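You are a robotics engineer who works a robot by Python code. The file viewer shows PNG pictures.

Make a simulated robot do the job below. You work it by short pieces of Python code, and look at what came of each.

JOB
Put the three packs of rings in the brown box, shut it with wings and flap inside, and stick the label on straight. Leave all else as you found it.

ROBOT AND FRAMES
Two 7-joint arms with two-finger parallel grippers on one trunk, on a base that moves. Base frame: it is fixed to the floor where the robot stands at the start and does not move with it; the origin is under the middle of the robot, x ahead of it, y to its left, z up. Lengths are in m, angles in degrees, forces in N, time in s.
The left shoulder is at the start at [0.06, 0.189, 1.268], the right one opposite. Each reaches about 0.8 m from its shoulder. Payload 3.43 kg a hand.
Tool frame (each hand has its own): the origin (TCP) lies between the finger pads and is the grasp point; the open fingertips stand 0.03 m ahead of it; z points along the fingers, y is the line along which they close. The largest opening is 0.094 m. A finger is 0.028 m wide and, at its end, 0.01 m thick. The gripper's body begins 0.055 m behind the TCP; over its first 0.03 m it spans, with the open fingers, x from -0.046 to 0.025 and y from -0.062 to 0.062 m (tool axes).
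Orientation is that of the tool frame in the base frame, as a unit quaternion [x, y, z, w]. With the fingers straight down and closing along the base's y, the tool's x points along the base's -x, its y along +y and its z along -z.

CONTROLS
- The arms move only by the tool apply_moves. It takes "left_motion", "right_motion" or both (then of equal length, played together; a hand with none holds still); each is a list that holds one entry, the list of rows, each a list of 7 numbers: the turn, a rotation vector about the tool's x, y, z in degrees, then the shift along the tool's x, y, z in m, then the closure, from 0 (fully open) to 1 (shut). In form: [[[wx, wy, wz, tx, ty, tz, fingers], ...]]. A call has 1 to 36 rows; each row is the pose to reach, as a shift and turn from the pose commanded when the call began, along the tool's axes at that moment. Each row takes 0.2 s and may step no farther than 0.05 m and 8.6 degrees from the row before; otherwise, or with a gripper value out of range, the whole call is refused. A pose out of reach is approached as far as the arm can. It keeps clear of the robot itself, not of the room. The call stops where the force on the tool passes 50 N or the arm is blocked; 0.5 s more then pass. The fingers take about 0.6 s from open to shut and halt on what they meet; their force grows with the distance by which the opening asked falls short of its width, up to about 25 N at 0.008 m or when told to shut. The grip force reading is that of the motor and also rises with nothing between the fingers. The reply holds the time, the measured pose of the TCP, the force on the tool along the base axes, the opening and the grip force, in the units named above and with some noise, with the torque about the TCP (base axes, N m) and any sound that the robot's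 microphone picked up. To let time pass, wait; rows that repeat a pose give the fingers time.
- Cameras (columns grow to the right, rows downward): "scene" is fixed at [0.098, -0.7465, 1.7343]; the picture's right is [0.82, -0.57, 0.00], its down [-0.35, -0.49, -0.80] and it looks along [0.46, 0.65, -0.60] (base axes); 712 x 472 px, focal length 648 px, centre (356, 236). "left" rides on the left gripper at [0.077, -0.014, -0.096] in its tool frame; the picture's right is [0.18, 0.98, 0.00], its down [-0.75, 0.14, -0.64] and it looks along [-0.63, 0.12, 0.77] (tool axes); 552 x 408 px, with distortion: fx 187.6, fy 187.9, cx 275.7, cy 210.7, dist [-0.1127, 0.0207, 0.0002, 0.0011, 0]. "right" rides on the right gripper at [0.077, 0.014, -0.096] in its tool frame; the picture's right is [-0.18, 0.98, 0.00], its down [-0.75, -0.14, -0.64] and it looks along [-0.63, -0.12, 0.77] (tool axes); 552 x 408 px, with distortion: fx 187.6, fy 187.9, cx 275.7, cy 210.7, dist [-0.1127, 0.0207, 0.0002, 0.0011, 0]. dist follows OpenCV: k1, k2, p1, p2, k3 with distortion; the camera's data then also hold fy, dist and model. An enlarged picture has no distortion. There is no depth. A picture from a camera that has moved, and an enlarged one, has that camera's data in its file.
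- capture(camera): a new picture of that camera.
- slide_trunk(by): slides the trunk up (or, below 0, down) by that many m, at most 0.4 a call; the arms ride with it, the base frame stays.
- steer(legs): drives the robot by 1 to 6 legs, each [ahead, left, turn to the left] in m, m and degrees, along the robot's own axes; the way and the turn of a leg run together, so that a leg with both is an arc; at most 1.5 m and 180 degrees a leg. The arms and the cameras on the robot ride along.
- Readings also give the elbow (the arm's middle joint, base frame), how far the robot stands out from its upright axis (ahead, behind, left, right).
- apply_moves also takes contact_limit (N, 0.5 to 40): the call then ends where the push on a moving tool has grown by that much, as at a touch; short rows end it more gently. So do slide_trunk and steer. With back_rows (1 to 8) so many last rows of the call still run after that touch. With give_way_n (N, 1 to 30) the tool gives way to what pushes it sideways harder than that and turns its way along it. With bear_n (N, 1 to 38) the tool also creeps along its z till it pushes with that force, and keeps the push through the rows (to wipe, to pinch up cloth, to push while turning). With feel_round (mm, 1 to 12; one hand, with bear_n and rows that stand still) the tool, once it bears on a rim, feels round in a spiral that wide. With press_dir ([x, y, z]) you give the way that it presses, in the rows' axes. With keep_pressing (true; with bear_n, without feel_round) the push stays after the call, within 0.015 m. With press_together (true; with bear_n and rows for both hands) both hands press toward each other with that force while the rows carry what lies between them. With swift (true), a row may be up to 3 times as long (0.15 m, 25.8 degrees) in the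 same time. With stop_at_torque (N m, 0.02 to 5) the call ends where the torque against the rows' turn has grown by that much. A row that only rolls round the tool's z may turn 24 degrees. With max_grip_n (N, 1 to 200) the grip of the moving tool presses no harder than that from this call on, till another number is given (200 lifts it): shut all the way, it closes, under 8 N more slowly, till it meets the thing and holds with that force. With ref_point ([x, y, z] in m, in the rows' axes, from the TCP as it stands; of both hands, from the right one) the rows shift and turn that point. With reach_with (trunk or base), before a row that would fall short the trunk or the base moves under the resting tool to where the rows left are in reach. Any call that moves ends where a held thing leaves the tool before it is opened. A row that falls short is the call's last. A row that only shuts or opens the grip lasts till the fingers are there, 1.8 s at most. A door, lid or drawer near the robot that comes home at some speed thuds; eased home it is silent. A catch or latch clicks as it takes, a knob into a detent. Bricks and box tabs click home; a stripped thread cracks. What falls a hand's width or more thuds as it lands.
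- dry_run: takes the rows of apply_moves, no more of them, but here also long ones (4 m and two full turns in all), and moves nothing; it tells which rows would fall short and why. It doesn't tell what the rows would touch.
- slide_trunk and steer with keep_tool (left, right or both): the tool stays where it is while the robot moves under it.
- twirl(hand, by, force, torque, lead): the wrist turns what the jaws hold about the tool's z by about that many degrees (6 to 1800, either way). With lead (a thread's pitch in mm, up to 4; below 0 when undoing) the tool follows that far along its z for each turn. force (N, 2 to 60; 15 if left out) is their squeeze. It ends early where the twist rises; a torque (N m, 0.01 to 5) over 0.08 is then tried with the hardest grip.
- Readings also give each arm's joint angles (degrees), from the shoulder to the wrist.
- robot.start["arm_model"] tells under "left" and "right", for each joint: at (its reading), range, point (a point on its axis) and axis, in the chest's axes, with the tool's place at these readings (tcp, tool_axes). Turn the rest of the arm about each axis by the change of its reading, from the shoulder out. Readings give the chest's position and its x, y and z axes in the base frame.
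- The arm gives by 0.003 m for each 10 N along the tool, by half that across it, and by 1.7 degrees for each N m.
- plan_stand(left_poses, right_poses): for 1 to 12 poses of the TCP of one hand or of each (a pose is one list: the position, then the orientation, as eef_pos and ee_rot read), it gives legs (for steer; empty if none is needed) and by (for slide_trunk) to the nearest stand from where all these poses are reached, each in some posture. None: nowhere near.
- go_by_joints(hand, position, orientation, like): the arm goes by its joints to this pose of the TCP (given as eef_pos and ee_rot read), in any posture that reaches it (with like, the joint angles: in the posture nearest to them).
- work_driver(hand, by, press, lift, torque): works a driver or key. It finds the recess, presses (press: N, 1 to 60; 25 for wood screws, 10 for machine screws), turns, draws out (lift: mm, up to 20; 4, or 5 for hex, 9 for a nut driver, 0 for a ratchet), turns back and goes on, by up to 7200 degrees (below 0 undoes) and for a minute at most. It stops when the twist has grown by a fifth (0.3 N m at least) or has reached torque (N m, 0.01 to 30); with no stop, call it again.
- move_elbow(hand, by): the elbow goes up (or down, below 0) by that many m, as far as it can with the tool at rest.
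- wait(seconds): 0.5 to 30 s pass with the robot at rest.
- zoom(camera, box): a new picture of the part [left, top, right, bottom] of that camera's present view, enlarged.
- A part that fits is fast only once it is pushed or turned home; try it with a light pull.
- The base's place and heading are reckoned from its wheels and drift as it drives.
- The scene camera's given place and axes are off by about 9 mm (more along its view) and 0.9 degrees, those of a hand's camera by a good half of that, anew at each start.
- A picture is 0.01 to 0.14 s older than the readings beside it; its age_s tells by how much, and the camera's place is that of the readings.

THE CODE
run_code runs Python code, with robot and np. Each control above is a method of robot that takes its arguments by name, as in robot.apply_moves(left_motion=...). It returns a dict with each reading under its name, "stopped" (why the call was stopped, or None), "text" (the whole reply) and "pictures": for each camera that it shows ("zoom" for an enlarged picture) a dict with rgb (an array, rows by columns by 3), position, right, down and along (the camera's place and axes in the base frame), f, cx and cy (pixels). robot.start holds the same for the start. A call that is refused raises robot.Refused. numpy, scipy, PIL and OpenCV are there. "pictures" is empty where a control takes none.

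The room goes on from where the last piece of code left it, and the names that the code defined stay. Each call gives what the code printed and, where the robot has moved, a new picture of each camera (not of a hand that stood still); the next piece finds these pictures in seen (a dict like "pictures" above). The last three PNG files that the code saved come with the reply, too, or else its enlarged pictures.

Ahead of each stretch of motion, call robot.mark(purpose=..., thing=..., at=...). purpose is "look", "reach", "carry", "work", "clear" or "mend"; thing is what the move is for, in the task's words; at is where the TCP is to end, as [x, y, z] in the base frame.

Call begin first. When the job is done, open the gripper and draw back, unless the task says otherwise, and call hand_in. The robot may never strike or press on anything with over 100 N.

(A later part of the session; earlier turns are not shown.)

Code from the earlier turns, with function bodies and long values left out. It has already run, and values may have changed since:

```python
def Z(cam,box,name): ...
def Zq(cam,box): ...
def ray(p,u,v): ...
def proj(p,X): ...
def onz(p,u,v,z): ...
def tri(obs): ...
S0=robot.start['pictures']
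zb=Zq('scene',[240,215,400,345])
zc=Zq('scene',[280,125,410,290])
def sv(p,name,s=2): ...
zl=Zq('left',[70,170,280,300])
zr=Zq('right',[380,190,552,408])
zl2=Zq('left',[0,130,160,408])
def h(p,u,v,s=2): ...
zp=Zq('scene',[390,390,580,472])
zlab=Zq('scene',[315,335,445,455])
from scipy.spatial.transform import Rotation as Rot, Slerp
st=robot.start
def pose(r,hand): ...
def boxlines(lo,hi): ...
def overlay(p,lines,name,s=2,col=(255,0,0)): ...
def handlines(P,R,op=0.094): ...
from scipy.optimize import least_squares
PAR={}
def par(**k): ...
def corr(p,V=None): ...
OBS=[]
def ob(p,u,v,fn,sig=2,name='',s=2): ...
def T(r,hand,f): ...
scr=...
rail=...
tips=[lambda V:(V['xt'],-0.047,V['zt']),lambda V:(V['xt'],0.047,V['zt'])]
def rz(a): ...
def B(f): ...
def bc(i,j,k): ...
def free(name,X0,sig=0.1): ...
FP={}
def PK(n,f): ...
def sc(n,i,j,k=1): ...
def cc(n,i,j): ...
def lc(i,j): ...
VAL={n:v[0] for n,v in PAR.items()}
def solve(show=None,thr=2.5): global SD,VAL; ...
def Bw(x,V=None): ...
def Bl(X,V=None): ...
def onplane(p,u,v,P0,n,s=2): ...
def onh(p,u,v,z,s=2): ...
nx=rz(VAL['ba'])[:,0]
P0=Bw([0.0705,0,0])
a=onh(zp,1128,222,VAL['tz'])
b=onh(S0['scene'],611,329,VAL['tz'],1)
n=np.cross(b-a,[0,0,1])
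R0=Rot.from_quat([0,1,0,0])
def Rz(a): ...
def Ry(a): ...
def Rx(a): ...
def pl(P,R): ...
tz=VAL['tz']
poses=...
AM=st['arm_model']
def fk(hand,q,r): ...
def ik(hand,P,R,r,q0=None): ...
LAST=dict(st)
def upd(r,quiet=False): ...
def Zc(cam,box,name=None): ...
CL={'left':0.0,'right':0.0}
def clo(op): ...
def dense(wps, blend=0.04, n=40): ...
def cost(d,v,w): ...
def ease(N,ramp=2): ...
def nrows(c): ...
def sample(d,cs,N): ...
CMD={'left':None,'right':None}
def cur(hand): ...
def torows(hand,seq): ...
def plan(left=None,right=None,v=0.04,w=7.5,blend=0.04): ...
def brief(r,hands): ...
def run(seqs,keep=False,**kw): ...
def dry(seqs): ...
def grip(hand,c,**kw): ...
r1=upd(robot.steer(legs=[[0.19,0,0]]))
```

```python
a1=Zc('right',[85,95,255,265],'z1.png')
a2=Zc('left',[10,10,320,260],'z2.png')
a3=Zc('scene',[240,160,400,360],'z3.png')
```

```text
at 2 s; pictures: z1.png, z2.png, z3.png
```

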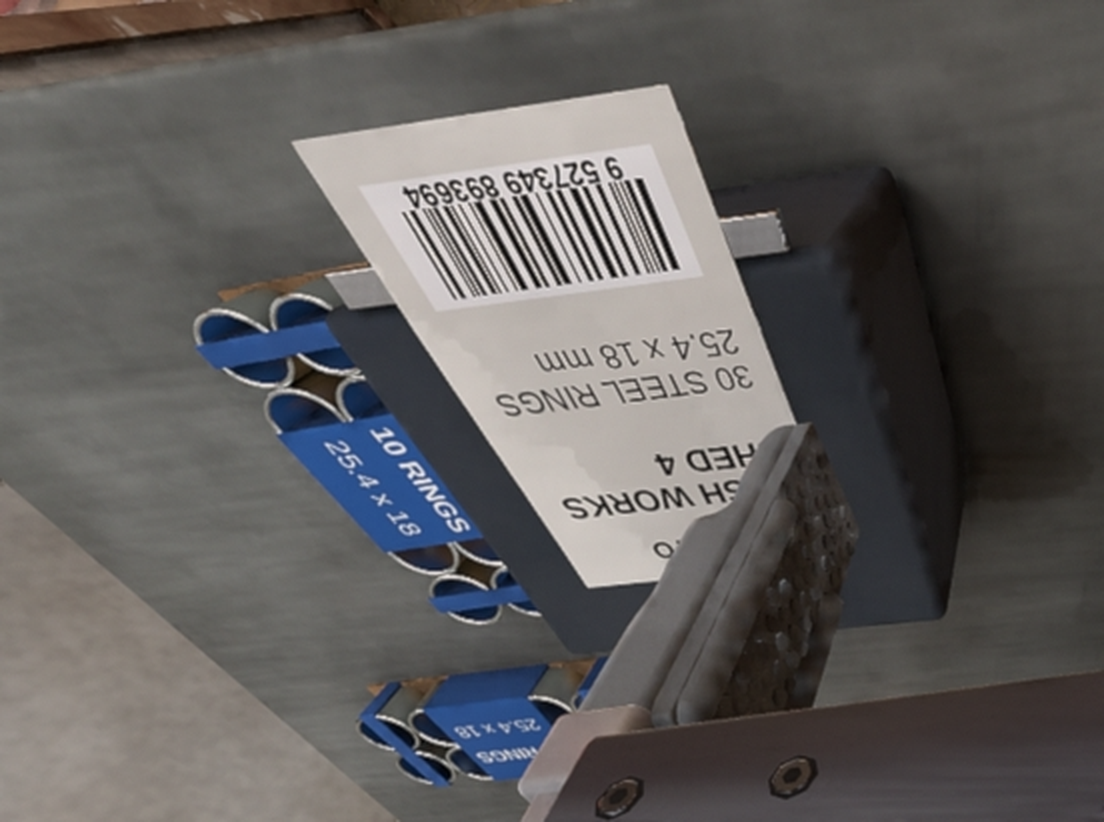

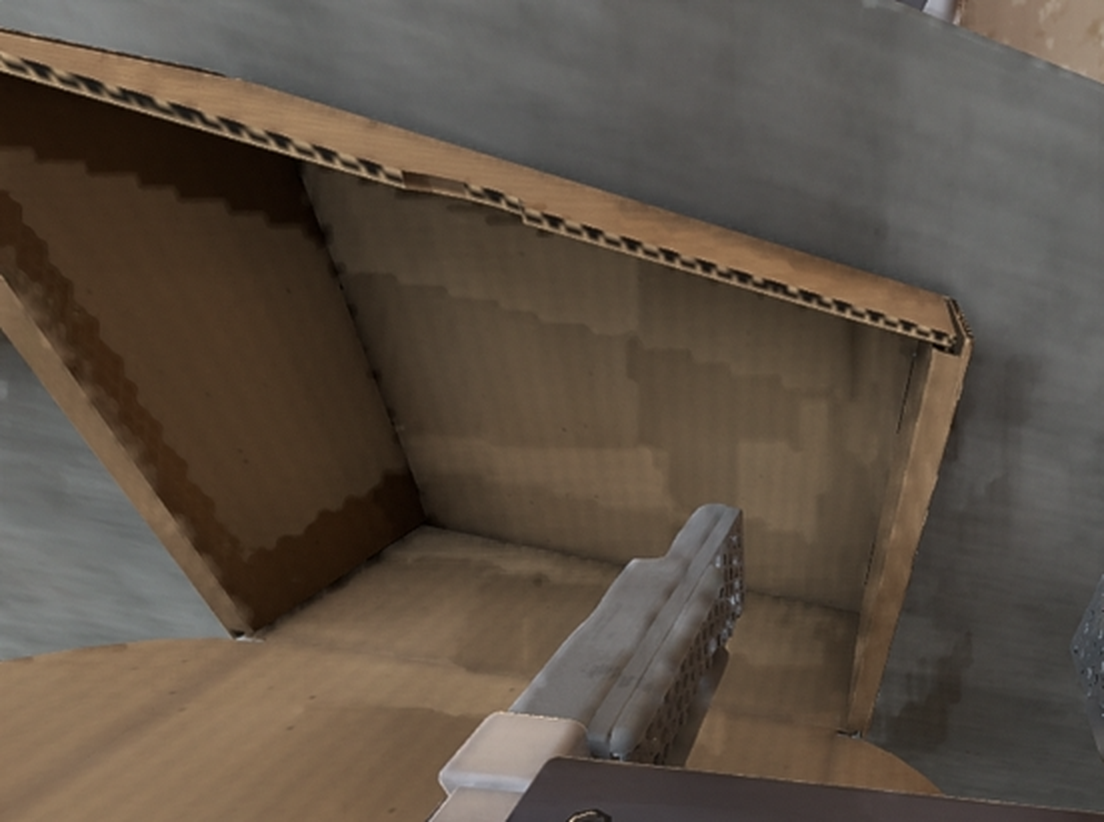

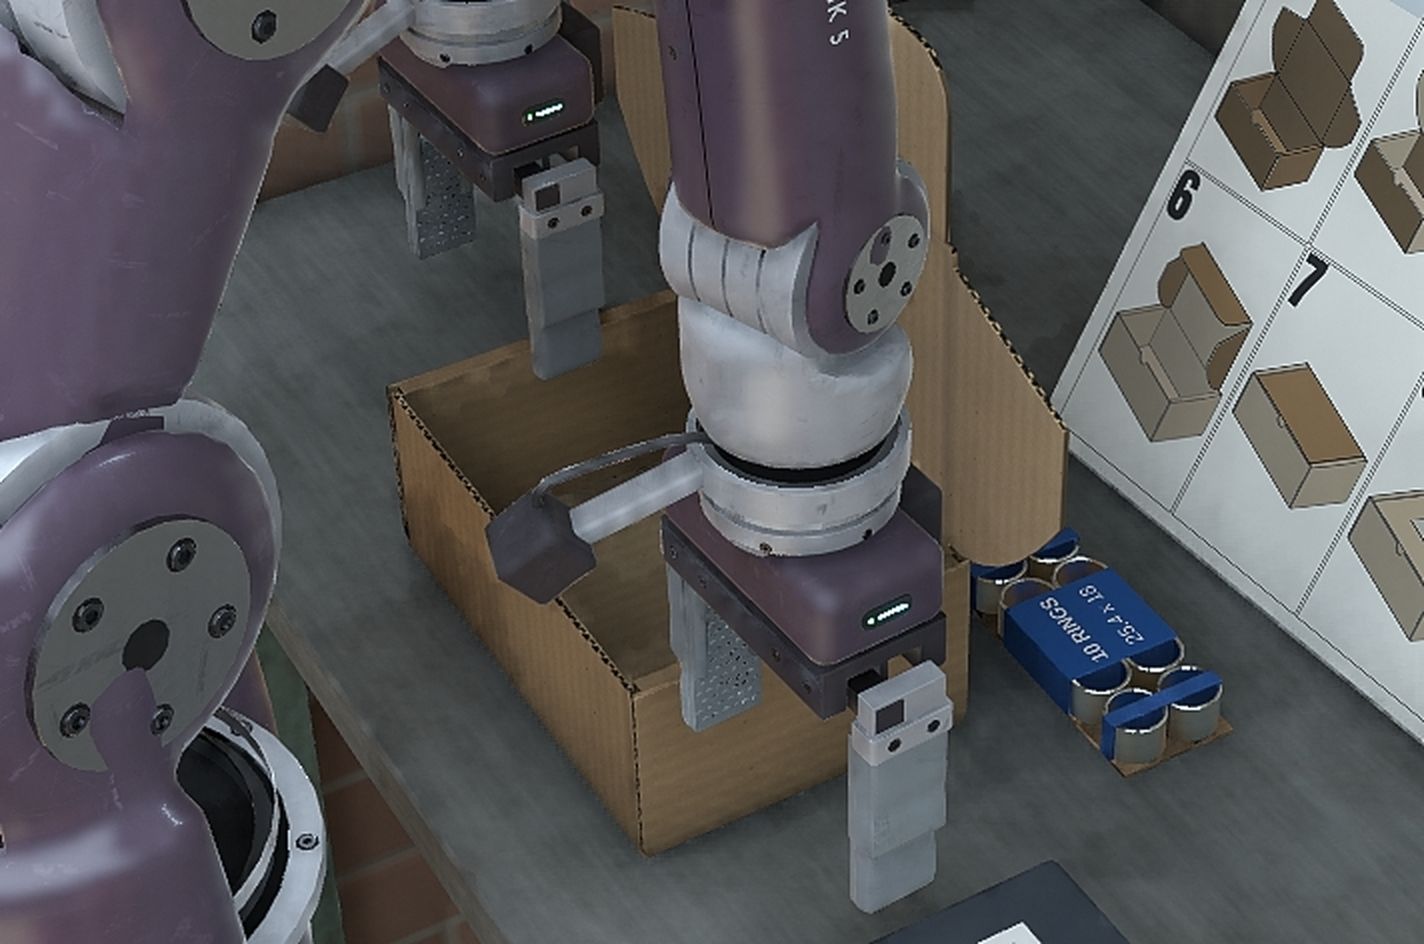

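```python
# model frame = odometry frame of the present stand (1); stand 0 gets a drift
par(s0x=(0,0.004),s0y=(0,0.003),s0a=(0,0.3))
def stand(k,V):
    if k==1: return np.eye(3),np.zeros(3)
    return rz(V[f's{k}a']),np.array([V[f's{k}x'],V[f's{k}y'],0])
corr0=corr
def corr(p,V=None):
    V=V or VAL; q=corr0(p,V); k=p.get('stand',1)
    if k!=1:
        M,t=stand(k,V); q['position']=M@q['position']+t
        for a in ('right','down','along'): q[a]=M@q[a]
    return q
for p in (zl,zl2,zr): p['stand']=0
def instand(k,fn):
    def g(V):
        M,t=stand(k,V); return M@fn(V)+t
    return g
OBS=[(p,u,v,instand(0,fn) if nm=='gs' else fn,s,nm) for p,u,v,fn,s,nm in OBS]
fo=[lambda V:(V['xt'],-V['yo'],V['zt']),lambda V:(-V['xt'],-V['yo'],V['zt'])]
for (u,v),f in zip([(810,685),(772,645),(704,581),(674,551),(828,719),(699,730),(866,912),(935,879)],scr+[rail[0],tips[1]]+fo): ob(a3,u,v,T(r1,'right',f),3,'gs1')
for (u,v),f in zip([(499,200),(424,258),(543,378),(600,356),(461,154),(412,108)],[rail[0],tips[1]]+fo+scr[1:3]): ob(a3,u,v,T(r1,'left',f),3,'gs1l')
for u,v,f in [(292,142,lc(-1,-1)),(667,84,lc(-1,1)),(587,587,lc(1,-1)),(277,434,sc('A',-1,-1)),(387,552,sc('A',1,-1)),(218,293,cc('A',-1,-1)),(367,686,cc('B',-1,1))]: ob(a1,u,v,f,2.5,'a1')
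par(Wi=(0.2,0.01))
for u,v,f in [(974,338,bc(-1,1,1)),(954,298,bc(-1,1,0)),(236,642,bc(1,-1,1)),(424,524,B(lambda V:(V['D']/2-0.003,-V['Wi']/2,0.003))),(872,741,bc(1,1,1))]: ob(a2,u,v,f,4,'a2')
solve([n for n in PAR if '_' not in n or n[:3] in('sce','lef','rig')])
print([Bl(onh(a2,*uv,VAL['tz']+VAL['H'])) for uv in [(933,348),(848,730),(252,630),(0,270),(700,272),(700,262)]])
tz=VAL['tz']
PA=np.array([VAL['Ax'],VAL['Ay'],tz+0.034]); RA=Rz(VAL['Aa'])*R0
s=plan(right=[(PA+[0,0,0.105],RA,clo(0.074)),(PA+[0,0,0.045],None,None)],left=[([0.55,0.31,1.03],None,None)],blend=0.03)
dry(s)
```

```text
rms 0.5905054752797855
 out gs1 scene 772 644 [1.1051 2.9538]
 out a2 left 236 642 [ 2.71   -1.1821]
scene_t0=0.0036±0.0024; scene_r0=0.0571±0.1344; scene_t1=0.0060±0.0027; scene_r1=0.0908±0.1303; scene_t2=0.0267±0.0038; scene_r2=-0.1065±0.1074; left_t0=-0.0005±0.0003; left_r0=-0.3352±0.1701; left_t1=-0.0018±0.0005; left_r1=0.2318±0.1762; left_t2=0.0011±0.0007; left_r2=0.3582±0.1112; right_t0=-0.0010±0.0002; right_r0=0.3762±0.1469; right_t1=0.0042±0.0005; right_r1=0.2725±0.1215; right_t2=-0.0116±0.0007; right_r2=0.1856±0.1008; xs=0.0242±0.0003; y1=0.0215±0.0002; y2=0.0392±0.0003; zs=-0.0640±0.0007; xr=0.0236±0.0003; yr=0.0468±0.0003; zr0=-0.0554±0.0006; zr1=-0.0741±0.0007; xt=0.0136±0.0003; zt=0.0293±0.0005; yo=0.0564±0.0007; tz=0.8604±0.0010; bx=0.5854±0.0006; by=0.0888±0.0006; ba=-3.5097±0.1742; D=0.1455±0.0009; W=0.2179±0.0008; H=0.0845±0.0007; sl=0.0494±0.0004; sw=0.0518±0.0004; sh=0.0193±0.0004; pl=0.1294±0.0007; Ax=0.5435±0.0007; Ay=-0.3411±0.0012; Aa=-0.7776±0.3315; Bx=0.6739±0.0011; By=-0.3899±0.0015; Ba=88.6133±0.3340; Cx=0.7146±0.0011; Cy=-0.0237±0.0009; Ca=85.4088±0.3229; Lx=0.5032±0.0005; Ly=-0.2112±0.0006; Lz=0.9341±0.0008; La=-3.2618±0.1649; Ll=0.1140±0.0006; Lw=0.0761±0.0004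; s0x=0.0002±0.0008; s0y=-0.0007±0.0011; s0a=0.0536±0.1230; Wi=0.2108±0.0035
[array([-0.0688,  0.0995,  0.0845]), array([0.0711, 0.1001, 0.0845]), array([ 0.0687, -0.1055,  0.0845]), array([-0.0339, -0.1045,  0.0845]), array([-0.0707,  0.0453,  0.0845]), array([-0.0725,  0.0454,  0.0845])]
every row is in reach
at 2 s; pictures: scene
```

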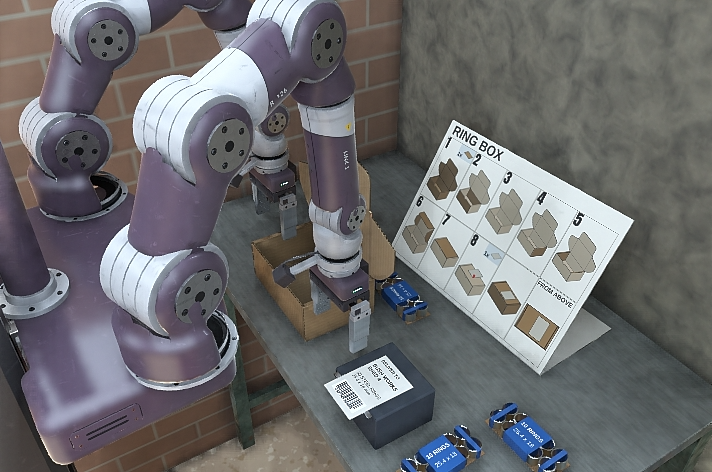

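```python
robot.mark(purpose='reach',thing='first pack of rings',at=PA.tolist())
s=plan(right=[(PA+[0,0,0.105],RA,clo(0.072)),(PA,None,None)],left=[([0.55,0.30,1.02],None,None)],blend=0.03,v=0.035)
r=run(s)
```

```text
left rows 12 err [-0.005  -0.0009  0.0024] 0.11
right rows 12 err [-0.0014  0.0014  0.0016] 0.48
t 5.6 stopped: None
  left pos [0.545, 0.2991, 1.0224] F [0.2, 0.3, 0.6] T [-0.02, -0.01, -0.02] op 0.094 gf 0.0 q [20.2, 23.4, 30.5, 109.9, 0.0, 16.3, -20.3]
  right pos [0.5421, -0.3397, 0.896] F [0.7, 1.1, 0.1] T [-0.01, -0.02, 0.0] op 0.0719 gf 0.0 q [27.0, 46.8, 33.7, 95.5, 4.3, 3.5, -30.6]
  > left joints allow a turn about the tool's z of: [150.0, -190.0]
  > right joints allow a turn about the tool's z of: [360.0, -310.0]
at 6 s; pictures: scene, right, left
```

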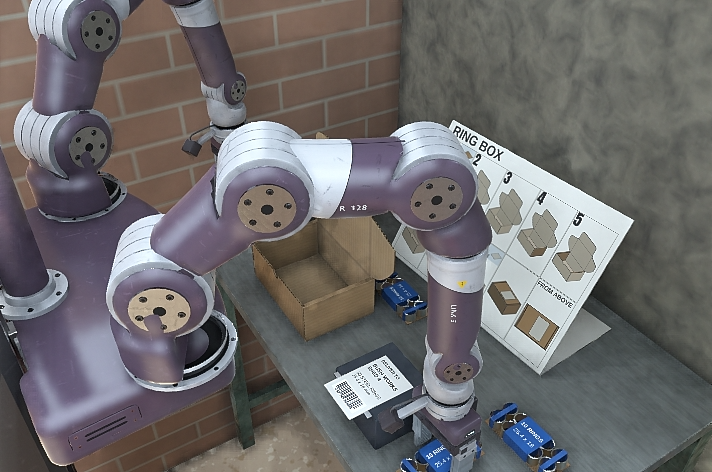

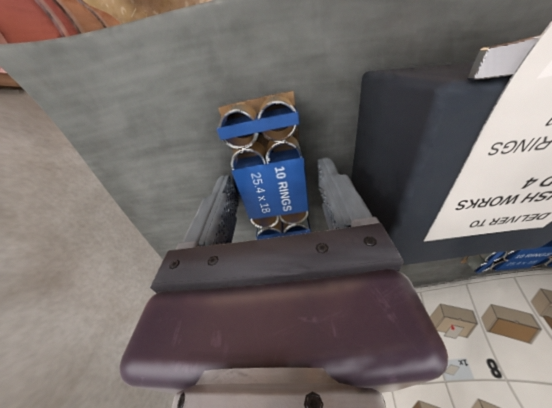

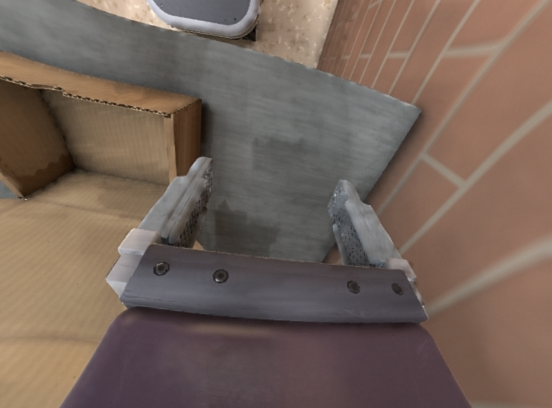

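```python
ba=VAL['ba']
RP=Rz(90+ba)*R0
robot.mark(purpose='carry',thing='first pack of rings',at=Bw([0.008,0,0.0385]).tolist())
r=grip('right',clo(0.040))
assert 0.045<r['right_opening']<0.056
P,R=cur('right')
s=plan(right=[([P[0],P[1],1.01],R,None),(Bw([-0.012,-0.16,0.15]),Rz(68)*R0,None),(Bw([0.006,0,0.15]),RP,None),(Bw([0.008,0,0.046]),RP,None)],blend=[0.035,0.06,0.03],v=0.035)
r=run(s)
```

```text
t 6.2 stopped: None
  right pos [0.5421, -0.3394, 0.8958] F [-0.8, 0.2, 0.4] T [-0.03, 0.02, -0.05] op 0.0519 gf 24.6 q [26.8, 46.7, 33.5, 95.8, 3.6, 3.6, -29.8]
  > left_mean force: [-0.09, 0.26, 0.23]
  > right_mean force: [0.32, 0.03, 0.19]
  > right joints allow a turn about the tool's z of: [360.0, -310.0]
right rows 22 err [ 0.0005 -0.0019 -0.0001] 0.39
t 11.6 stopped: None
  right pos [0.5939, 0.0865, 0.9063] F [-0.1, -0.1, -1.4] T [0.0, 0.0, 0.0] op 0.0519 gf 25.2 q [-38.2, 58.6, 21.6, 74.4, 0.2, 25.5, -48.4]
  > right joints allow a turn about the tool's z of: [220.0, -120.0]
at 12 s; pictures: scene, right
```

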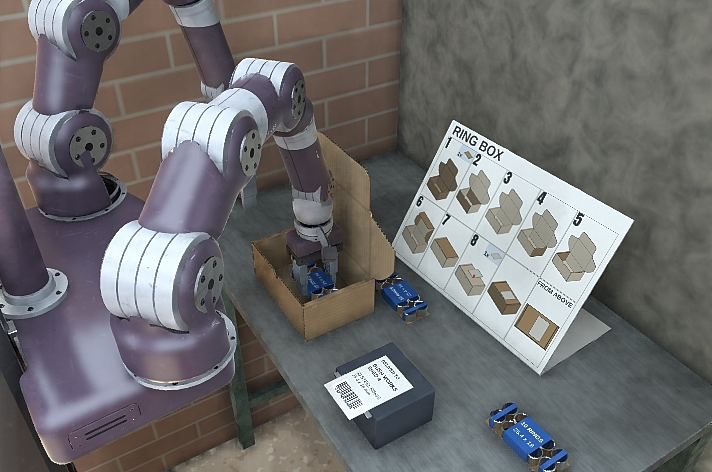

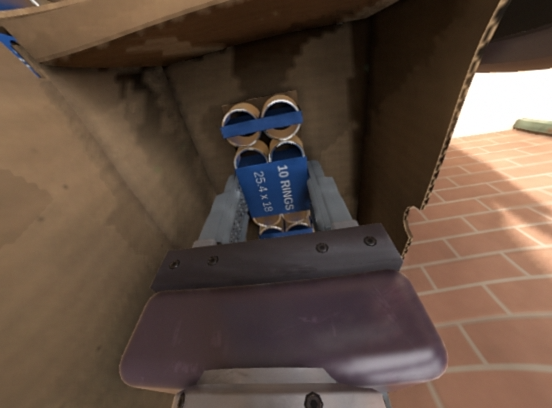

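```python
def setdown(hand,dz,lim=2.5):
    P,R=cur(hand); return run({hand:[(P-[0,0,dz*k/2],R,CL[hand]) for k in (1,2)]},contact_limit=lim)
r=setdown('right',0.008)
PS1=pose(r,'right')[0]
robot.mark(purpose='clear',thing='first pack of rings',at=PS1.tolist())
r=grip('right',clo(0.068))
PB=np.array([VAL['Bx'],VAL['By'],tz+0.035]); RB=Rz(VAL['Ba'])*R0
robot.mark(purpose='reach',thing='second pack of rings',at=PB.tolist())
P,R=cur('right')
s=plan(right=[([P[0],P[1],1.005],R,None),(Bw([-0.005,-0.22,0.145]),None,None),(PB+[0,0,0.095],RB,clo(0.072)),(PB,None,None)],blend=[0.04,0.05,0.04],v=0.04)
r=run(s)
```

```text
right rows 2 err [-0.0004 -0.0013  0.0009] 0.11
t 12.9 stopped: stopped in row 2 (right hand): the force on the tool changed by as much as was asked; the commanded pose now lies on the row's line, as far along as the tool got
  right pos [0.5935, 0.0852, 0.8992] F [0.5, -0.7, -0.1] T [0.06, -0.02, -0.06] op 0.0519 gf 25.0 q [-38.2, 59.8, 21.8, 73.7, 0.3, 24.9, -48.5]
  > right joints allow a turn about the tool's z of: [220.0, -120.0]
  > stopped in row 2 (right hand): the force on the tool changed by as much as was asked; the commanded pose now lies on the row's line, as far along as the tool got
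t 13.4 stopped: None
  right pos [0.5939, 0.0853, 0.8993] F [0.1, -0.4, -1.0] T [0.01, -0.02, -0.04] op 0.068 gf 0.0 q [-38.1, 59.9, 21.7, 73.5, 0.3, 25.1, -48.5]
  > left_mean force: [0.06, -0.35, -0.22]
  > right_mean force: [-0.29, -0.09, -0.18]
  > right joints allow a turn about the tool's z of: [220.0, -120.0]
right rows 19 err [-0.0002  0.0011 -0.0013] 0.34
t 18.4 stopped: None
  right pos [0.6737, -0.3888, 0.8941] F [-0.7, 0.2, -0.6] T [0.0, -0.01, 0.01] op 0.0707 gf 0.2 q [24.8, 64.8, 19.7, 65.2, -0.3, 30.2, -113.3]
  > right joints allow a turn about the tool's z of: [280.0, -50.0]
at 18 s; pictures: scene, right
```

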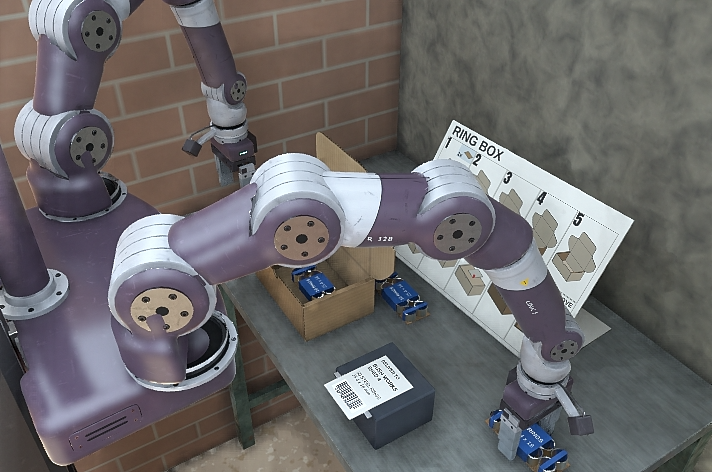

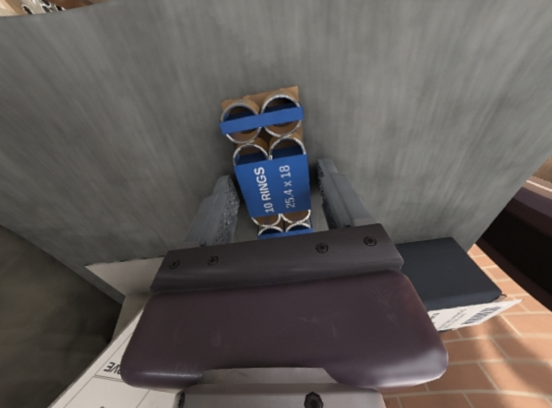

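```python
robot.mark(purpose='carry',thing='second pack of rings',at=Bw([0.008,-0.002,0.057]).tolist())
r=grip('right',clo(0.040))
assert 0.045<r['right_opening']<0.056
P,R=cur('right'); zg=P[2]-tz
s=plan(right=[([P[0],P[1],1.005],R,None),(Bw([0.0,-0.22,0.15]),RP,None),(Bw([0.008,-0.001,0.15]),RP,None),(Bw([0.008,-0.001,zg+0.0033+0.02+0.006]),RP,None)],blend=[0.05,0.06,0.03],v=0.035)
r=run(s)
r=setdown('right',0.007)
```

```text
t 18.9 stopped: None
  right pos [0.6738, -0.3885, 0.8941] F [0.0, -0.7, -0.2] T [-0.09, -0.03, -0.01] op 0.052 gf 24.7 q [24.7, 64.8, 19.7, 65.1, -0.4, 30.3, -113.3]
  > left_mean force: [0.31, -0.32, 0.19]
  > right_mean force: [-0.16, -0.28, 0.29]
  > right joints allow a turn about the tool's z of: [280.0, -50.0]
right rows 21 err [ 0.0009 -0.0003  0.0019] 0.47
t 24.0 stopped: None
  right pos [0.5942, 0.0871, 0.9253] F [-0.3, -0.2, -0.9] T [-0.01, 0.04, -0.02] op 0.052 gf 24.7 q [-38.2, 53.9, 24.8, 74.6, 0.3, 26.3, -48.3]
  > right joints allow a turn about the tool's z of: [220.0, -120.0]
right rows 2 err [ 0.0008 -0.0009  0.0024] 0.11
t 24.8 stopped: None
  right pos [0.595, 0.0862, 0.9207] F [-0.3, 1.1, -1.5] T [0.01, 0.0, 0.03] op 0.052 gf 24.6 q [-38.1, 55.1, 24.8, 73.8, 0.3, 25.9, -48.4]
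  > right joints allow a turn about the tool's z of: [220.0, -120.0]
at 25 s; pictures: scene, right
```

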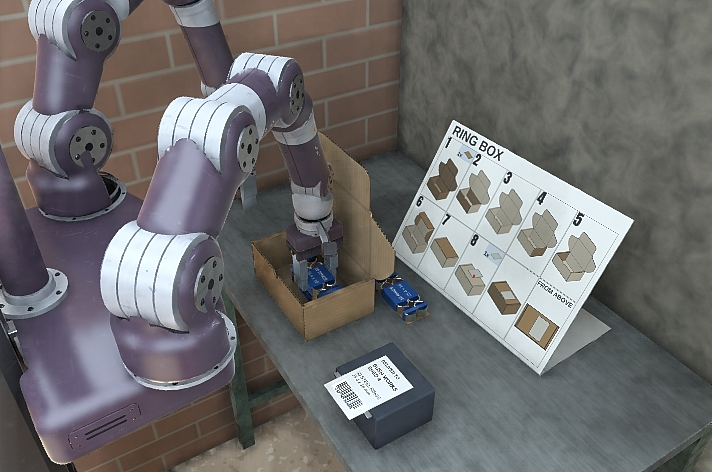

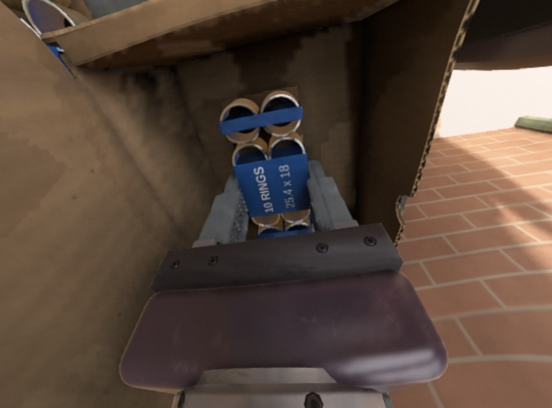

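```python
def run(seqs,keep=0.6,**kw):
    N=len(next(iter(seqs.values()))); assert N<=36,N
    r=upd(robot.apply_moves(**{hd+'_motion':[torows(hd,s)] for hd,s in seqs.items()},**kw),True)
    for hd,s in seqs.items():
        CL[hd]=s[-1][2]; P,R=pose(r,hd)
        e=P-s[-1][0]; dR=R*s[-1][1].inv()
        CMD[hd]=None if r['stopped'] else (s[-1][0]+(1-keep)*e,Rot.from_rotvec((1-keep)*dR.as_rotvec())*s[-1][1])
        print(hd,'rows',N,'err',e.round(4),round(np.degrees(dR.magnitude()),2))
    brief(r,seqs.keys()); return r
def brief(r,hands):
    print('t',r['time_s'],'stopped:',r['stopped'])
    for hd in hands: print(' ',hd,'pos',r[hd+'_eef_pos'],'F',r.get(hd+'_mean force',r[hd+'_wrist_force']),'T',r[hd+'_wrist_torque'],'op',r[hd+'_opening'],'gf',r[hd+'_grip_force'],'q',r[hd+'_joint angles'])
    known=('time_s','left_','right_','trunk travel','robot x','stands out','chest','left joints','right joints','stopped')
    for l in r['text'].split('\n'):
        if not l.startswith(known): print('  >',l)
r=setdown('right',0.004)
robot.mark(purpose='clear',thing='second pack of rings',at=list(r['right_eef_pos']))
r=grip('right',clo(0.068))
# --- geometry model for clearance checks (box frame) ---
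HX,HZ,LL,FL,WY=0.0712,0.085,0.134,0.080,0.096
def lidax(al):
    a=np.radians(al); return np.array([-np.sin(a),0,np.cos(a)]),np.array([-np.cos(a),0,-np.sin(a)])  # along, inward normal
HG=np.array([HX,0,HZ]); EY=np.array([0,1.,0])
WOUT=[(0,0.001),(0.0175,0.003),(0.035,0.013),(0.052,0.028),(0.066,0.045),(0.075,0.06),(0.075,0.105),(0,0.129),(0,0.001)]
FOUT=[(-0.093,0),(-0.093,0.058),(-0.084,0.074),(-0.066,0.08),(0.066,0.08),(0.084,0.074),(0.093,0.058),(0.093,0),(-0.093,0)]
def wingpt(sg,al,ph,d,hh,off=0):
    u,n=lidax(al); c,s_=np.cos(np.radians(ph)),np.sin(np.radians(ph))
    return HG+sg*WY*EY+hh*u+d*(sg*c*EY+s_*n)+off*(sg*s_*EY-c*n)
def flappt(al,be,y,d,off=0):
    u,n=lidax(al); u2,n2=lidax(al+be); return HG+LL*u+y*EY+d*u2-off*n2
def panels(al,be,pl_,pr_):
    u,n=lidax(al)
    return {'lid':np.array([HG+WY*EY,HG+WY*EY+LL*u,HG-WY*EY+LL*u,HG-WY*EY,HG+WY*EY]),
     'flap':np.array([flappt(al,be,y,d) for y,d in FOUT]),
     'wl':np.array([wingpt(1,al,pl_,d,hh) for d,hh in WOUT]),'wr':np.array([wingpt(-1,al,pr_,d,hh) for d,hh in WOUT])}
def fill(poly,st=0.006):
    c=poly[:-1].mean(0); E=np.concatenate([np.linspace(poly[i],poly[i+1],int(np.linalg.norm(poly[i+1]-poly[i])/st)+2) for i in range(len(poly)-1)])
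    return np.concatenate([c+(E[::k]-c)*f for f,k in ((1,1),(0.85,2),(0.7,2),(0.5,3),(0.3,5),(0.1,10))])
def edgepts(lo,hi,st=0.006): return np.concatenate([np.linspace(l[0],l[1],int(np.linalg.norm(l[1]-l[0])/st)+2) for l in boxlines(lo,hi)])
def grid(xs,ys,zs): return np.array(np.meshgrid(xs,ys,zs)).reshape(3,-1).T
def obst(state):
    O={k:Bw(fill(v)) for k,v in panels(*state).items()}
    O['box']=Bw(np.concatenate([edgepts([-0.073,-0.109,0],[0.073,0.109,0.0845]),edgepts([-0.07,-0.1,0.04],[0.07,0.1,0.0845]),edgepts([-0.073,-0.109,0.03],[0.073,0.109,0.06])]))
    O['disp']=grid(np.linspace(0.445,0.59,15),np.linspace(-0.275,-0.152,13),[0.935])
    w=grid(np.linspace(0.2,1,41),[0],np.linspace(0.86,1.6,38)); w[:,1]=0.475-(w[:,0]-0.5)*0.07; O['wall']=w
    t=grid(np.linspace(0,1,16),np.linspace(-0.312,0.108,22),[0]); O['sheet']=np.stack([0.793+t[:,0]*0.145,t[:,1],0.86+t[:,0]*0.265],1)
    O['table']=grid(np.linspace(0.42,0.9,33),np.linspace(-0.48,0.46,64),[tz])
    return O
def handboxes(op):
    o=op/2
    return {'tip+':([-0.014,o,0.008],[0.014,o+0.01,0.03]),'tip-':([-0.014,-o-0.01,0.008],[0.014,-o,0.03]),
     'fin+':([-0.015,o,-0.06],[0.015,o+0.015,0.008]),'fin-':([-0.015,-o-0.015,-0.06],[0.015,-o,0.008]),
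     'body':([-0.025,-0.047,-0.105],[0.025,0.047,-0.055]),'block':([-0.046,-0.025,-0.11],[-0.02,0.025,-0.07])}
def dbox(X,lo,hi):
    d=np.maximum(np.array(lo)-X,X-np.array(hi)); return np.linalg.norm(np.maximum(d,0),axis=1)+np.minimum(d.max(1),0)
def dcap(X,a,b,r):
    t=np.clip((X-a)@(b-a)/((b-a)@(b-a)+1e-12),0,1); return np.linalg.norm(X-a-t[:,None]*(b-a),axis=1)-r
def clear(hand,P,R,c,O,q=None,r=None):
    out={}; cy=-0.014 if hand=='left' else 0.014
    pts=fk(hand,q,r or LAST)[0] if q is not None else None
    for k,X in O.items():
        Y=R.inv().apply(X-P)
        for n,(lo,hi) in handboxes(0.094*(1-c)).items(): out[(n,k)]=dbox(Y,lo,hi).min()
        out[('cam',k)]=min(dcap(Y,np.array([0.088,cy,-0.11]),np.array([0.094,cy,-0.118]),0.021).min(),dcap(Y,np.array([0.09,cy,-0.115]),np.array([0,0,-0.12]),0.008).min())
        out[('wrist',k)]=dcap(Y,np.array([0,0,-0.125]),np.array([0,0,-0.205]),0.042).min()
        if pts is not None: out[('arm',k)]=min(dcap(X,pts[5],pts[4],0.044).min(),dcap(X,pts[4],pts[3],0.06).min(),dcap(X,pts[2],pts[3],0.065).min())
    return out
def check(seqs,state,thr=0.012,r=None):
    for hand,s in seqs.items():
        q=None; worst={}; Q=[]; em=0
        for i,(P,R,c) in enumerate(s):
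            O=obst(state(i) if callable(state) else state) if (i==0 or callable(state)) else O
            q,e=ik(hand,P,R,r or LAST,q); Q.append(q); em=max(em,e)
            for k,d in clear(hand,P,R,c,O,q,r).items():
                if d<thr and d<worst.get(k,(9,0))[0]: worst[k]=(round(float(d),4),i)
        print(hand,len(s),'rows; ikerr',round(em,1),'qend',Q[-1].round(0),'maxstep',np.abs(np.diff(Q,axis=0)).max(0).round(0) if len(Q)>1 else '',worst)
RC=Rz(VAL['Ca'])*Ry(-12)*R0
PC=np.array([VAL['Cx'],VAL['Cy'],tz+0.036])-0.005*rz(VAL['Ca'])[:,0]
cb=Bl(PC); print(cb)
P,R=cur('right')
sC=plan(right=[([P[0],P[1],1.0],R,None),(Bw([0.0,-0.245,0.14]),Rz(90+ba)*Ry(-6)*R0,None),(Bw([cb[0]-0.002,-0.245,0.10]),RC,clo(0.07)),(PC+[0,0,0.04],None,None),(PC,None,None)],blend=[0.035,0.055,0.055,0.025],v=0.035)
check(sC,(0,0,0,0),0.02); dry(sC)
```

```text
right rows 2 err [-0.0002  0.0003  0.0008] 0.0
t 25.8 stopped: stopped in row 2 (right hand): the force on the tool changed by as much as was asked; the commanded pose now lies on the row's line, as far along as the tool got
  right pos [0.5948, 0.0865, 0.9175] F [-0.4, 0.1, -1.0] T [-0.02, 0.02, -0.01] op 0.052 gf 25.3 q [-38.1, 55.4, 24.8, 73.5, 0.2, 26.0, -48.3]
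t 26.4 stopped: None
  right pos [0.5952, 0.0867, 0.9176] F [0.01, -0.19, -0.27] T [0.01, -0.01, -0.01] op 0.0679 gf 0.1 q [-38.1, 55.5, 24.7, 73.3, 0.2, 26.2, -48.4]
[ 0.1358 -0.1095  0.036 ]
right 19 rows; ikerr 0.0 qend [-14.  65.  24.  58.  22.  32. -90.] maxstep [ 6.  7.  3.  8.  4.  4. 10.] {('fin-', 'lid'): (0.0122, 0), ('body', 'lid'): (0.0143, 1), ('wrist', 'lid'): (0.0195, 1), ('wrist', 'flap'): (0.0195, 1), ('arm', 'flap'): (0.0175, 1), ('tip-', 'box'): (0.016, 0), ('fin-', 'box'): (0.011, 1), ('tip-', 'lid'): (0.0173, 1), ('body', 'flap'): (0.0145, 2), ('fin-', 'wr'): (0.0164, 5), ('body', 'wr'): (0.0166, 15), ('tip+', 'disp'): (0.0192, 10), ('fin+', 'wr'): (0.0137, 15), ('fin+', 'lid'): (0.0154, 16), ('tip+', 'box'): (0.0178, 18), ('fin+', 'box'): (0.0128, 18), ('tip+', 'table'): (0.0038, 18), ('tip-', 'table'): (0.0051, 18), ('body', 'box'): (0.0174, 18)}
every row is in reach
at 26 s; pictures: scene, right
```

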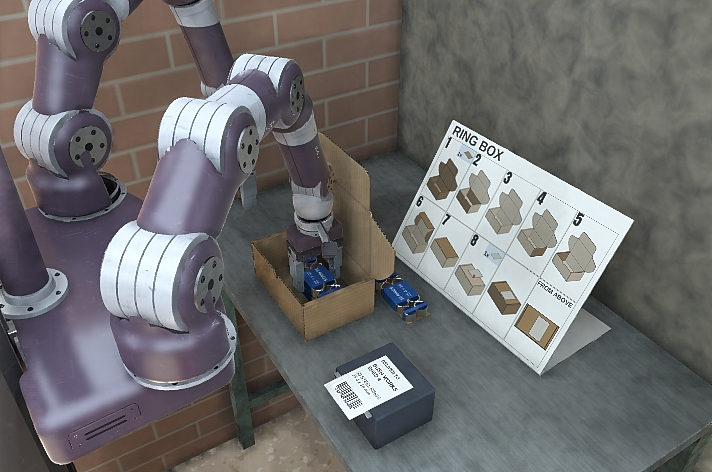

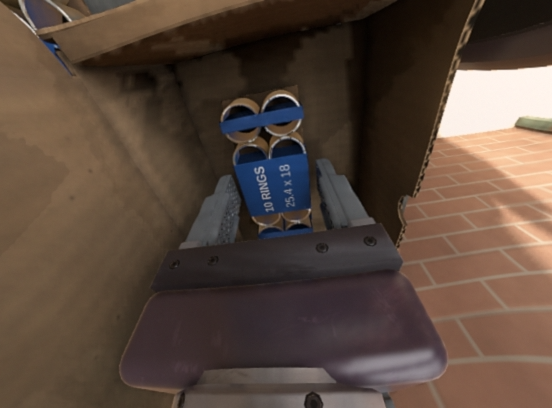

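```python
robot.mark(purpose='reach',thing='third pack of rings',at=PC.tolist())
sC=plan(right=[([P[0],P[1],1.0],R,None),(Bw([0.0,-0.245,0.14]),Rz(90+ba)*Ry(-6)*R0,None),(Bw([cb[0]-0.001,-0.245,0.105]),RC,clo(0.068)),(PC+[0,0,0.04],None,None),(PC,None,None)],blend=[0.035,0.055,0.055,0.025],v=0.03)
r=run(sC)
```

```text
right rows 22 err [ 0.0001  0.0021 -0.0017] 0.23
t 31.2 stopped: None
  right pos [0.7143, -0.0266, 0.8947] F [-0.5, -0.1, -0.5] T [-0.01, -0.01, 0.0] op 0.0679 gf 0.1 q [-14.4, 64.6, 24.9, 56.8, 21.9, 31.8, -89.7]
at 31 s; pictures: scene, right
```

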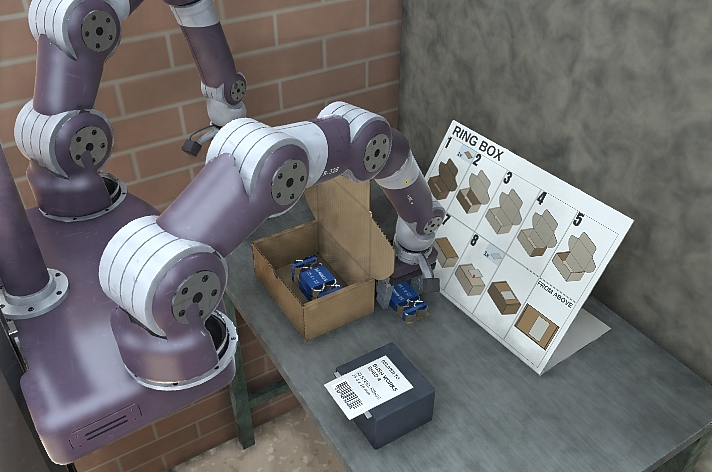

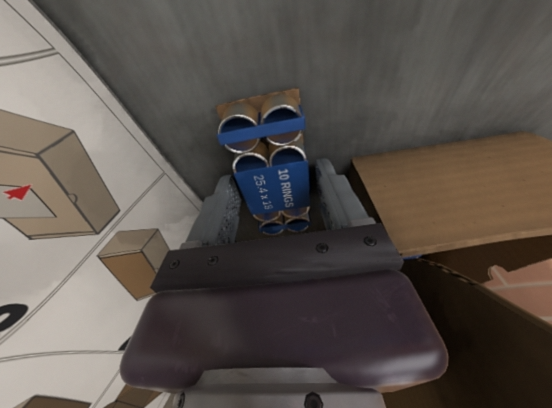

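```python
robot.mark(purpose='carry',thing='third pack of rings',at=Bw([0.009,-0.004,0.078]).tolist())
r=grip('right',clo(0.040))
assert 0.045<r['right_opening']<0.056
P,R=cur('right'); zg=r['right_eef_pos'][2]-tz
RP3=Rz(90+ba)*Ry(-12)*R0
s=plan(right=[(P+[0,0,0.045],R,None),(Bw([cb[0],-0.275,0.125]),RP3,None),(Bw([0.0,-0.275,0.148]),RP3,None),(Bw([0.008,-0.004,0.148]),RP3,None),(Bw([0.009,-0.004,zg+0.0033+0.04+0.005]),RP3,None)],blend=[0.03,0.055,0.055,0.03],v=0.035)
check(s,(0,0,0,0),0.012)
r=run(s)
r=setdown('right',r['right_eef_pos'][2]-(tz+zg+0.0433)+0.001)
```

```text
t 31.8 stopped: None
  right pos [0.7141, -0.0262, 0.895] F [-0.24, 0.25, 0.27] T [-0.09, 0.05, -0.02] op 0.0521 gf 25.2 q [-14.4, 64.3, 25.2, 56.9, 22.6, 31.4, -90.4]
right 21 rows; ikerr 0.0 qend [-34.  46.  31.  79.  31.  19. -82.] maxstep [6. 7. 4. 7. 4. 4. 7.] {}
right rows 21 err [ 0.002  -0.0006  0.0012] 0.22
t 36.6 stopped: None
  right pos [0.5961, 0.0837, 0.9445] F [-0.8, -0.3, -1.9] T [0.02, -0.03, -0.01] op 0.0521 gf 25.6 q [-33.5, 45.8, 31.5, 79.4, 32.1, 18.3, -83.3]
right rows 2 err [-0.0009  0.002   0.0024] 0.19
t 37.8 stopped: stopped in row 2 (right hand): the force on the tool changed by as much as was asked; the commanded pose now lies on the row's line, as far along as the tool got
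  right pos [0.594, 0.0861, 0.939] F [0.0, -1.1, 0.5] T [0.02, 0.06, 0.01] op 0.0521 gf 25.0 q [-33.6, 46.7, 31.8, 78.6, 32.7, 18.1, -83.6]
at 38 s; pictures: scene, right
```

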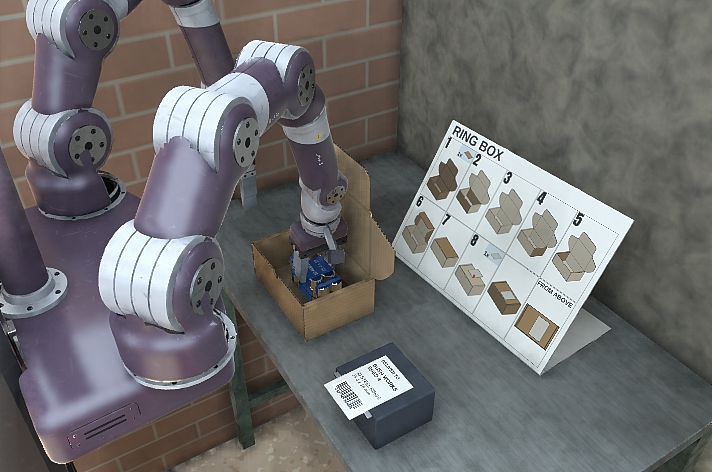

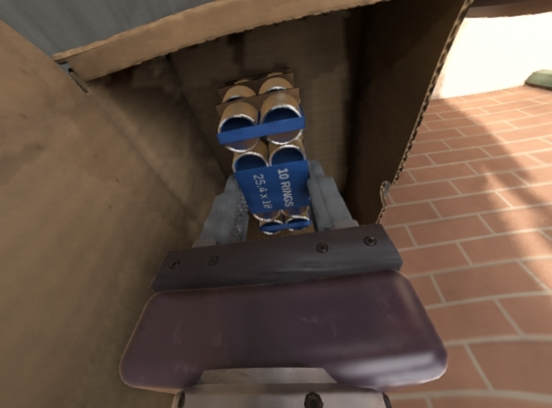

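```python
RBOX=Rz(ba)
def flappose(al,be,t,y=-0.086,d=0.054,hand='right'):
    Rr=Ry(-(al+be))*Rz(90)*Ry(-t)*R0 if hand=='right' else Ry(-(al+be))*Rz(-90)*Ry(-t)*R0
    return Bw(flappt(al,be,y if hand=='right' else -y,d)),RBOX*Rr
for hand in ('right','left'):
  for t in (50,62,75):
    seq=[flappose(0,be,t,hand=hand)+(clo(0.005),) for be in np.arange(0,151,7.5)]
    print(hand,t); check({hand:seq},lambda i:(0,7.5*i,0,0),0.015)
    q=None
    for p in seq[::4]:
        q,e=ik(hand,p[0],p[1],LAST,q); print('   ',q.round(0),round(e,1))
```

```text
right 50
right 21 rows; ikerr 274.0 qend [  -7.   70.   81.   13.  -50. -114. -128.] maxstep [ 17.  43.  29.  17. 107. 110.  69.] {('tip+', 'flap'): (0.0025, 20), ('tip-', 'flap'): (0.0025, 19), ('fin+', 'flap'): (0.0025, 20), ('fin-', 'flap'): (0.0025, 20), ('wrist', 'disp'): (-0.0388, 19), ('arm', 'disp'): (-0.0432, 19), ('tip+', 'lid'): (0.0038, 20), ('fin+', 'lid'): (0.0061, 20), ('fin+', 'wr'): (0.0059, 20), ('body', 'wr'): (-0.0025, 20), ('block', 'box'): (0.0054, 20), ('tip-', 'lid'): (0.015, 20), ('tip+', 'wr'): (0.0109, 20), ('arm', 'table'): (0.0145, 20)}
    [  -4.   24.   35.   87.   70.   54. -136.] 0.0
    [  -7.  -16.   89.   71.   92.   44. -171.] 0.0
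    [ -10.  -17.   94.   56.   84.   39. -171.] 125.9
    [ -22.  -17.   94.   49.   74.   20. -171.] 247.2
    [ -10.   40.   94.   43.  -40. -107. -112.] 0.0
    [  -7.   70.   81.   13.  -50. -114. -128.] 0.0
right 62
right 21 rows; ikerr 301.7 qend [  -2.   61.   80.   22.  -64. -108. -131.] maxstep [ 24.  48.  65.  36. 118. 115.  67.] {('tip+', 'flap'): (0.0025, 20), ('tip-', 'flap'): (0.0025, 19), ('fin+', 'flap'): (0.0025, 20), ('fin-', 'flap'): (0.0025, 20), ('tip+', 'lid'): (0.0037, 20), ('wrist', 'disp'): (-0.0263, 20), ('arm', 'disp'): (-0.0282, 20), ('fin+', 'lid'): (0.0056, 20), ('body', 'wr'): (-0.0057, 20), ('fin+', 'wr'): (0.0059, 20), ('tip+', 'wr'): (0.0133, 20)}
    [  -4.   49.  -12.  120.   85.   54. -153.] 40.5
    [  -4.   51.  -25.  127.   87.   54. -171.] 79.9
    [  -8.   45.  -25.  122.   78.   47. -171.] 202.9
    [ -22.   35.  -25.  125.   68.   24. -171.] 316.3
    [  -3.   84.   -1.  116.  -64. -113. -134.] 0.0
    [  -2.   74.   39.   67.  -70. -114. -147.] 0.0
right 75
right 21 rows; ikerr 359.4 qend [   1.   53.   88.   15.  -76.  -98. -125.] maxstep [ 36.  23.  18.  30. 113. 109.  57.] {('tip+', 'flap'): (0.0025, 20), ('tip-', 'flap'): (0.0025, 19), ('fin+', 'flap'): (0.0025, 20), ('fin-', 'flap'): (0.0025, 20), ('body', 'wr'): (-0.0117, 20), ('fin+', 'lid'): (0.0039, 20), ('tip+', 'lid'): (0.0064, 20), ('fin+', 'wr'): (0.0056, 20), ('wrist', 'wr'): (0.0141, 20), ('wrist', 'disp'): (0.0099, 20), ('arm', 'disp'): (0.008, 20)}
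    [  -8.    2.   76.   65.   90.   54. -142.] 97.8
    [  -8.  -12.   94.   60.   96.   54. -171.] 81.5
    [  -9.  -10.   94.   47.   82.   54. -171.] 148.2
    [ -13.   18.   94.    3.   70.   54. -171.] 246.9
    [ -24.   13.   94.    3.   50.   38. -171.] 342.5
    [   1.   53.   92.    7.  -75.  -97. -122.] 0.0
left 50
left 21 rows; ikerr 430.3 qend [  26.   99.  -12.   93.  -95. -114. -142.] maxstep [ 46.  76.  19.  38. 143. 115.  46.] {('tip+', 'flap'): (0.0025, 20), ('tip-', 'flap'): (0.0025, 20), ('fin+', 'flap'): (0.0025, 20), ('fin-', 'flap'): (0.0025, 20), ('tip-', 'lid'): (0.0038, 20), ('fin-', 'lid'): (0.0061, 20), ('fin-', 'wl'): (0.0059, 20), ('body', 'wl'): (-0.0025, 20), ('block', 'box'): (0.0054, 20), ('tip+', 'lid'): (0.015, 20), ('tip-', 'wl'): (0.0109, 20)}
    [  15.   48.  -12.  115.   56.   54. -150.] 59.2
    [  17.    0.   66.   77.   67.   54. -171.] 50.7
    [  15.  -17.   94.   53.   67.   54. -171.] 139.0
    [  12.  -15.   94.   42.   65.   54. -171.] 271.5
    [   9.   12.   94.    3.   65.   54. -171.] 393.3
    [  23.   72.   77.    3.  -76. -114. -110.] 40.3
left 62
left 21 rows; ikerr 509.5 qend [   2.  115.  -25.    3.   67.   54. -171.] maxstep [ 1. 63. 13. 88. 21.  0.  9.] {('tip+', 'flap'): (0.0025, 20), ('tip-', 'flap'): (0.0025, 20), ('fin+', 'flap'): (0.0025, 20), ('fin-', 'flap'): (0.0025, 20), ('tip-', 'lid'): (0.0037, 20), ('fin-', 'lid'): (0.0057, 20), ('body', 'wl'): (-0.0058, 20), ('fin-', 'wl'): (0.0059, 20), ('tip-', 'wl'): (0.0133, 20)}
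    [  15.   49.  -12.  119.   65.   54. -158.] 103.7
    [  15.   51.  -25.  125.   66.   54. -171.] 110.6
    [  12.   47.  -25.  119.   62.   54. -171.] 219.1
    [   9.   48.  -25.  108.   57.   54. -171.] 345.3
    [   4.  121.  -25.    3.   74.   54. -171.] 419.3
    [   2.  115.  -25.    3.   67.   54. -171.] 509.5
left 75
left 21 rows; ikerr 512.2 qend [  -3.  114.  -25.    3.   55.   54. -171.] maxstep [ 2. 58. 13. 82. 20.  0.  8.] {('tip+', 'flap'): (0.0025, 20), ('tip-', 'flap'): (0.0025, 20), ('fin+', 'flap'): (0.0025, 20), ('fin-', 'flap'): (0.0025, 20), ('body', 'wl'): (-0.0117, 20), ('fin-', 'lid'): (0.0049, 20), ('tip-', 'lid'): (0.0072, 20), ('fin-', 'wl'): (0.0056, 20), ('wrist', 'wl'): (0.0141, 20)}
    [  14.   50.  -12.  123.   72.   54. -162.] 158.1
    [  12.   14.   47.   89.   71.   54. -171.] 167.9
    [   8.  -17.   94.   54.   69.   54. -171.] 215.3
    [   4.  -10.   94.   37.   61.   54. -171.] 306.8
    [  -1.   12.   94.    3.   53.   54. -171.] 403.8
    [  26.   69.   68.    8. -100. -113. -113.] 0.0
at 38 s; pictures: none, as the robot has not moved
```

```python
def check(seqs,state,thr=0.012,r=None,q0=None,show=0):
    for hand,s in seqs.items():
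        q=(q0 or {}).get(hand); worst={}; Q=[]; em=0
        for i,(P,R,c) in enumerate(s):
            O=obst(state(i) if callable(state) else state) if (i==0 or callable(state)) else O
            q,e=ik(hand,P,R,r or LAST,q); Q.append(q); em=max(em,e)
            if show and i%show==0: print('    ',i,q.round(0),round(e,1))
            for k,d in clear(hand,P,R,c,O,q,r).items():
                if d<thr and d<worst.get(k,(9,0))[0]: worst[k]=(round(float(d),4),i)
        print(hand,len(s),'rows; ikerr',round(em,1),'qend',Q[-1].round(0),'maxstep',np.abs(np.diff(Q,axis=0)).max(0).round(0) if len(Q)>1 else '',' '.join(f'{a}/{b}:{d*1000:.0f}@{i}' for (a,b),(d,i) in worst.items()))
    return Q
for t in (55,65,75):
    seq=[flappose(0,be,t)+(clo(0.005),) for be in np.arange(0,143,7.5)]
    print(t); check({'right':seq},lambda i:(0,7.5*i,0,0),0.015,q0={'right':[-4,35,25,80,-100,-60,40]},show=4)
```

```text
55
     0 [  -3.   28.   29.   91. -105.  -58.   38.] 0.0
     4 [ -4.  12.  49.  99. -75. -53. -13.] 0.0
     8 [ -6.   7.  70.  96. -51. -69. -59.] 0.0
     12 [ -7.  19.  83.  79. -44. -91. -91.] 0.0
     16 [  -6.   42.   85.   53.  -49. -106. -115.] 0.0
right 20 rows; ikerr 0.0 qend [  -5.   61.   77.   35.  -55. -113. -129.] maxstep [ 1.  6.  6.  7.  8.  6. 13.] tip+/flap:2@19 tip-/flap:2@19 fin+/flap:2@19 fin-/flap:2@19 arm/disp:-36@19 tip+/lid:6@19 wrist/disp:-34@19 body/wr:3@19 fin+/lid:11@19 fin+/wr:11@19
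65
     0 [ -0.  31.  32.  89. -99. -66.  30.] 0.0
     4 [ -1.  20.  47.  97. -80. -64. -14.] 0.0
     8 [ -2.  18.  62.  94. -64. -75. -57.] 0.0
     12 [ -2.  27.  73.  81. -59. -90. -90.] 0.0
     16 [  -2.   43.   75.   60.  -62. -102. -116.] 0.0
right 20 rows; ikerr 0.0 qend [  -1.   57.   70.   45.  -67. -107. -132.] maxstep [ 0.  5.  4.  5.  5.  4. 11.] tip+/flap:2@19 tip-/flap:2@19 fin+/flap:2@19 fin-/flap:2@19 body/wr:-1@19 arm/disp:-11@19 tip+/lid:8@19 fin+/lid:9@19 wrist/disp:-9@19 fin+/wr:12@19
75
     0 [  2.  36.  34.  86. -94. -76.  25.] 0.0
     4 [  1.  28.  45.  92. -84. -75. -15.] 0.0
     8 [  1.  26.  56.  90. -76. -81. -54.] 0.0
     12 [  1.  33.  65.  80. -72. -89. -87.] 0.0
     16 [   1.   44.   67.   64.  -74.  -96. -115.] 0.0
right 20 rows; ikerr 0.0 qend [   1.   54.   65.   51.  -77. -100. -132.] maxstep [ 0.  3.  3.  4.  3.  2. 10.] tip+/flap:2@19 tip-/flap:2@19 fin+/flap:2@19 fin-/flap:2@19 body/wr:-5@19 fin+/lid:9@19 tip+/lid:11@19 fin+/wr:11@19
at 38 s; pictures: none, as the robot has not moved
```

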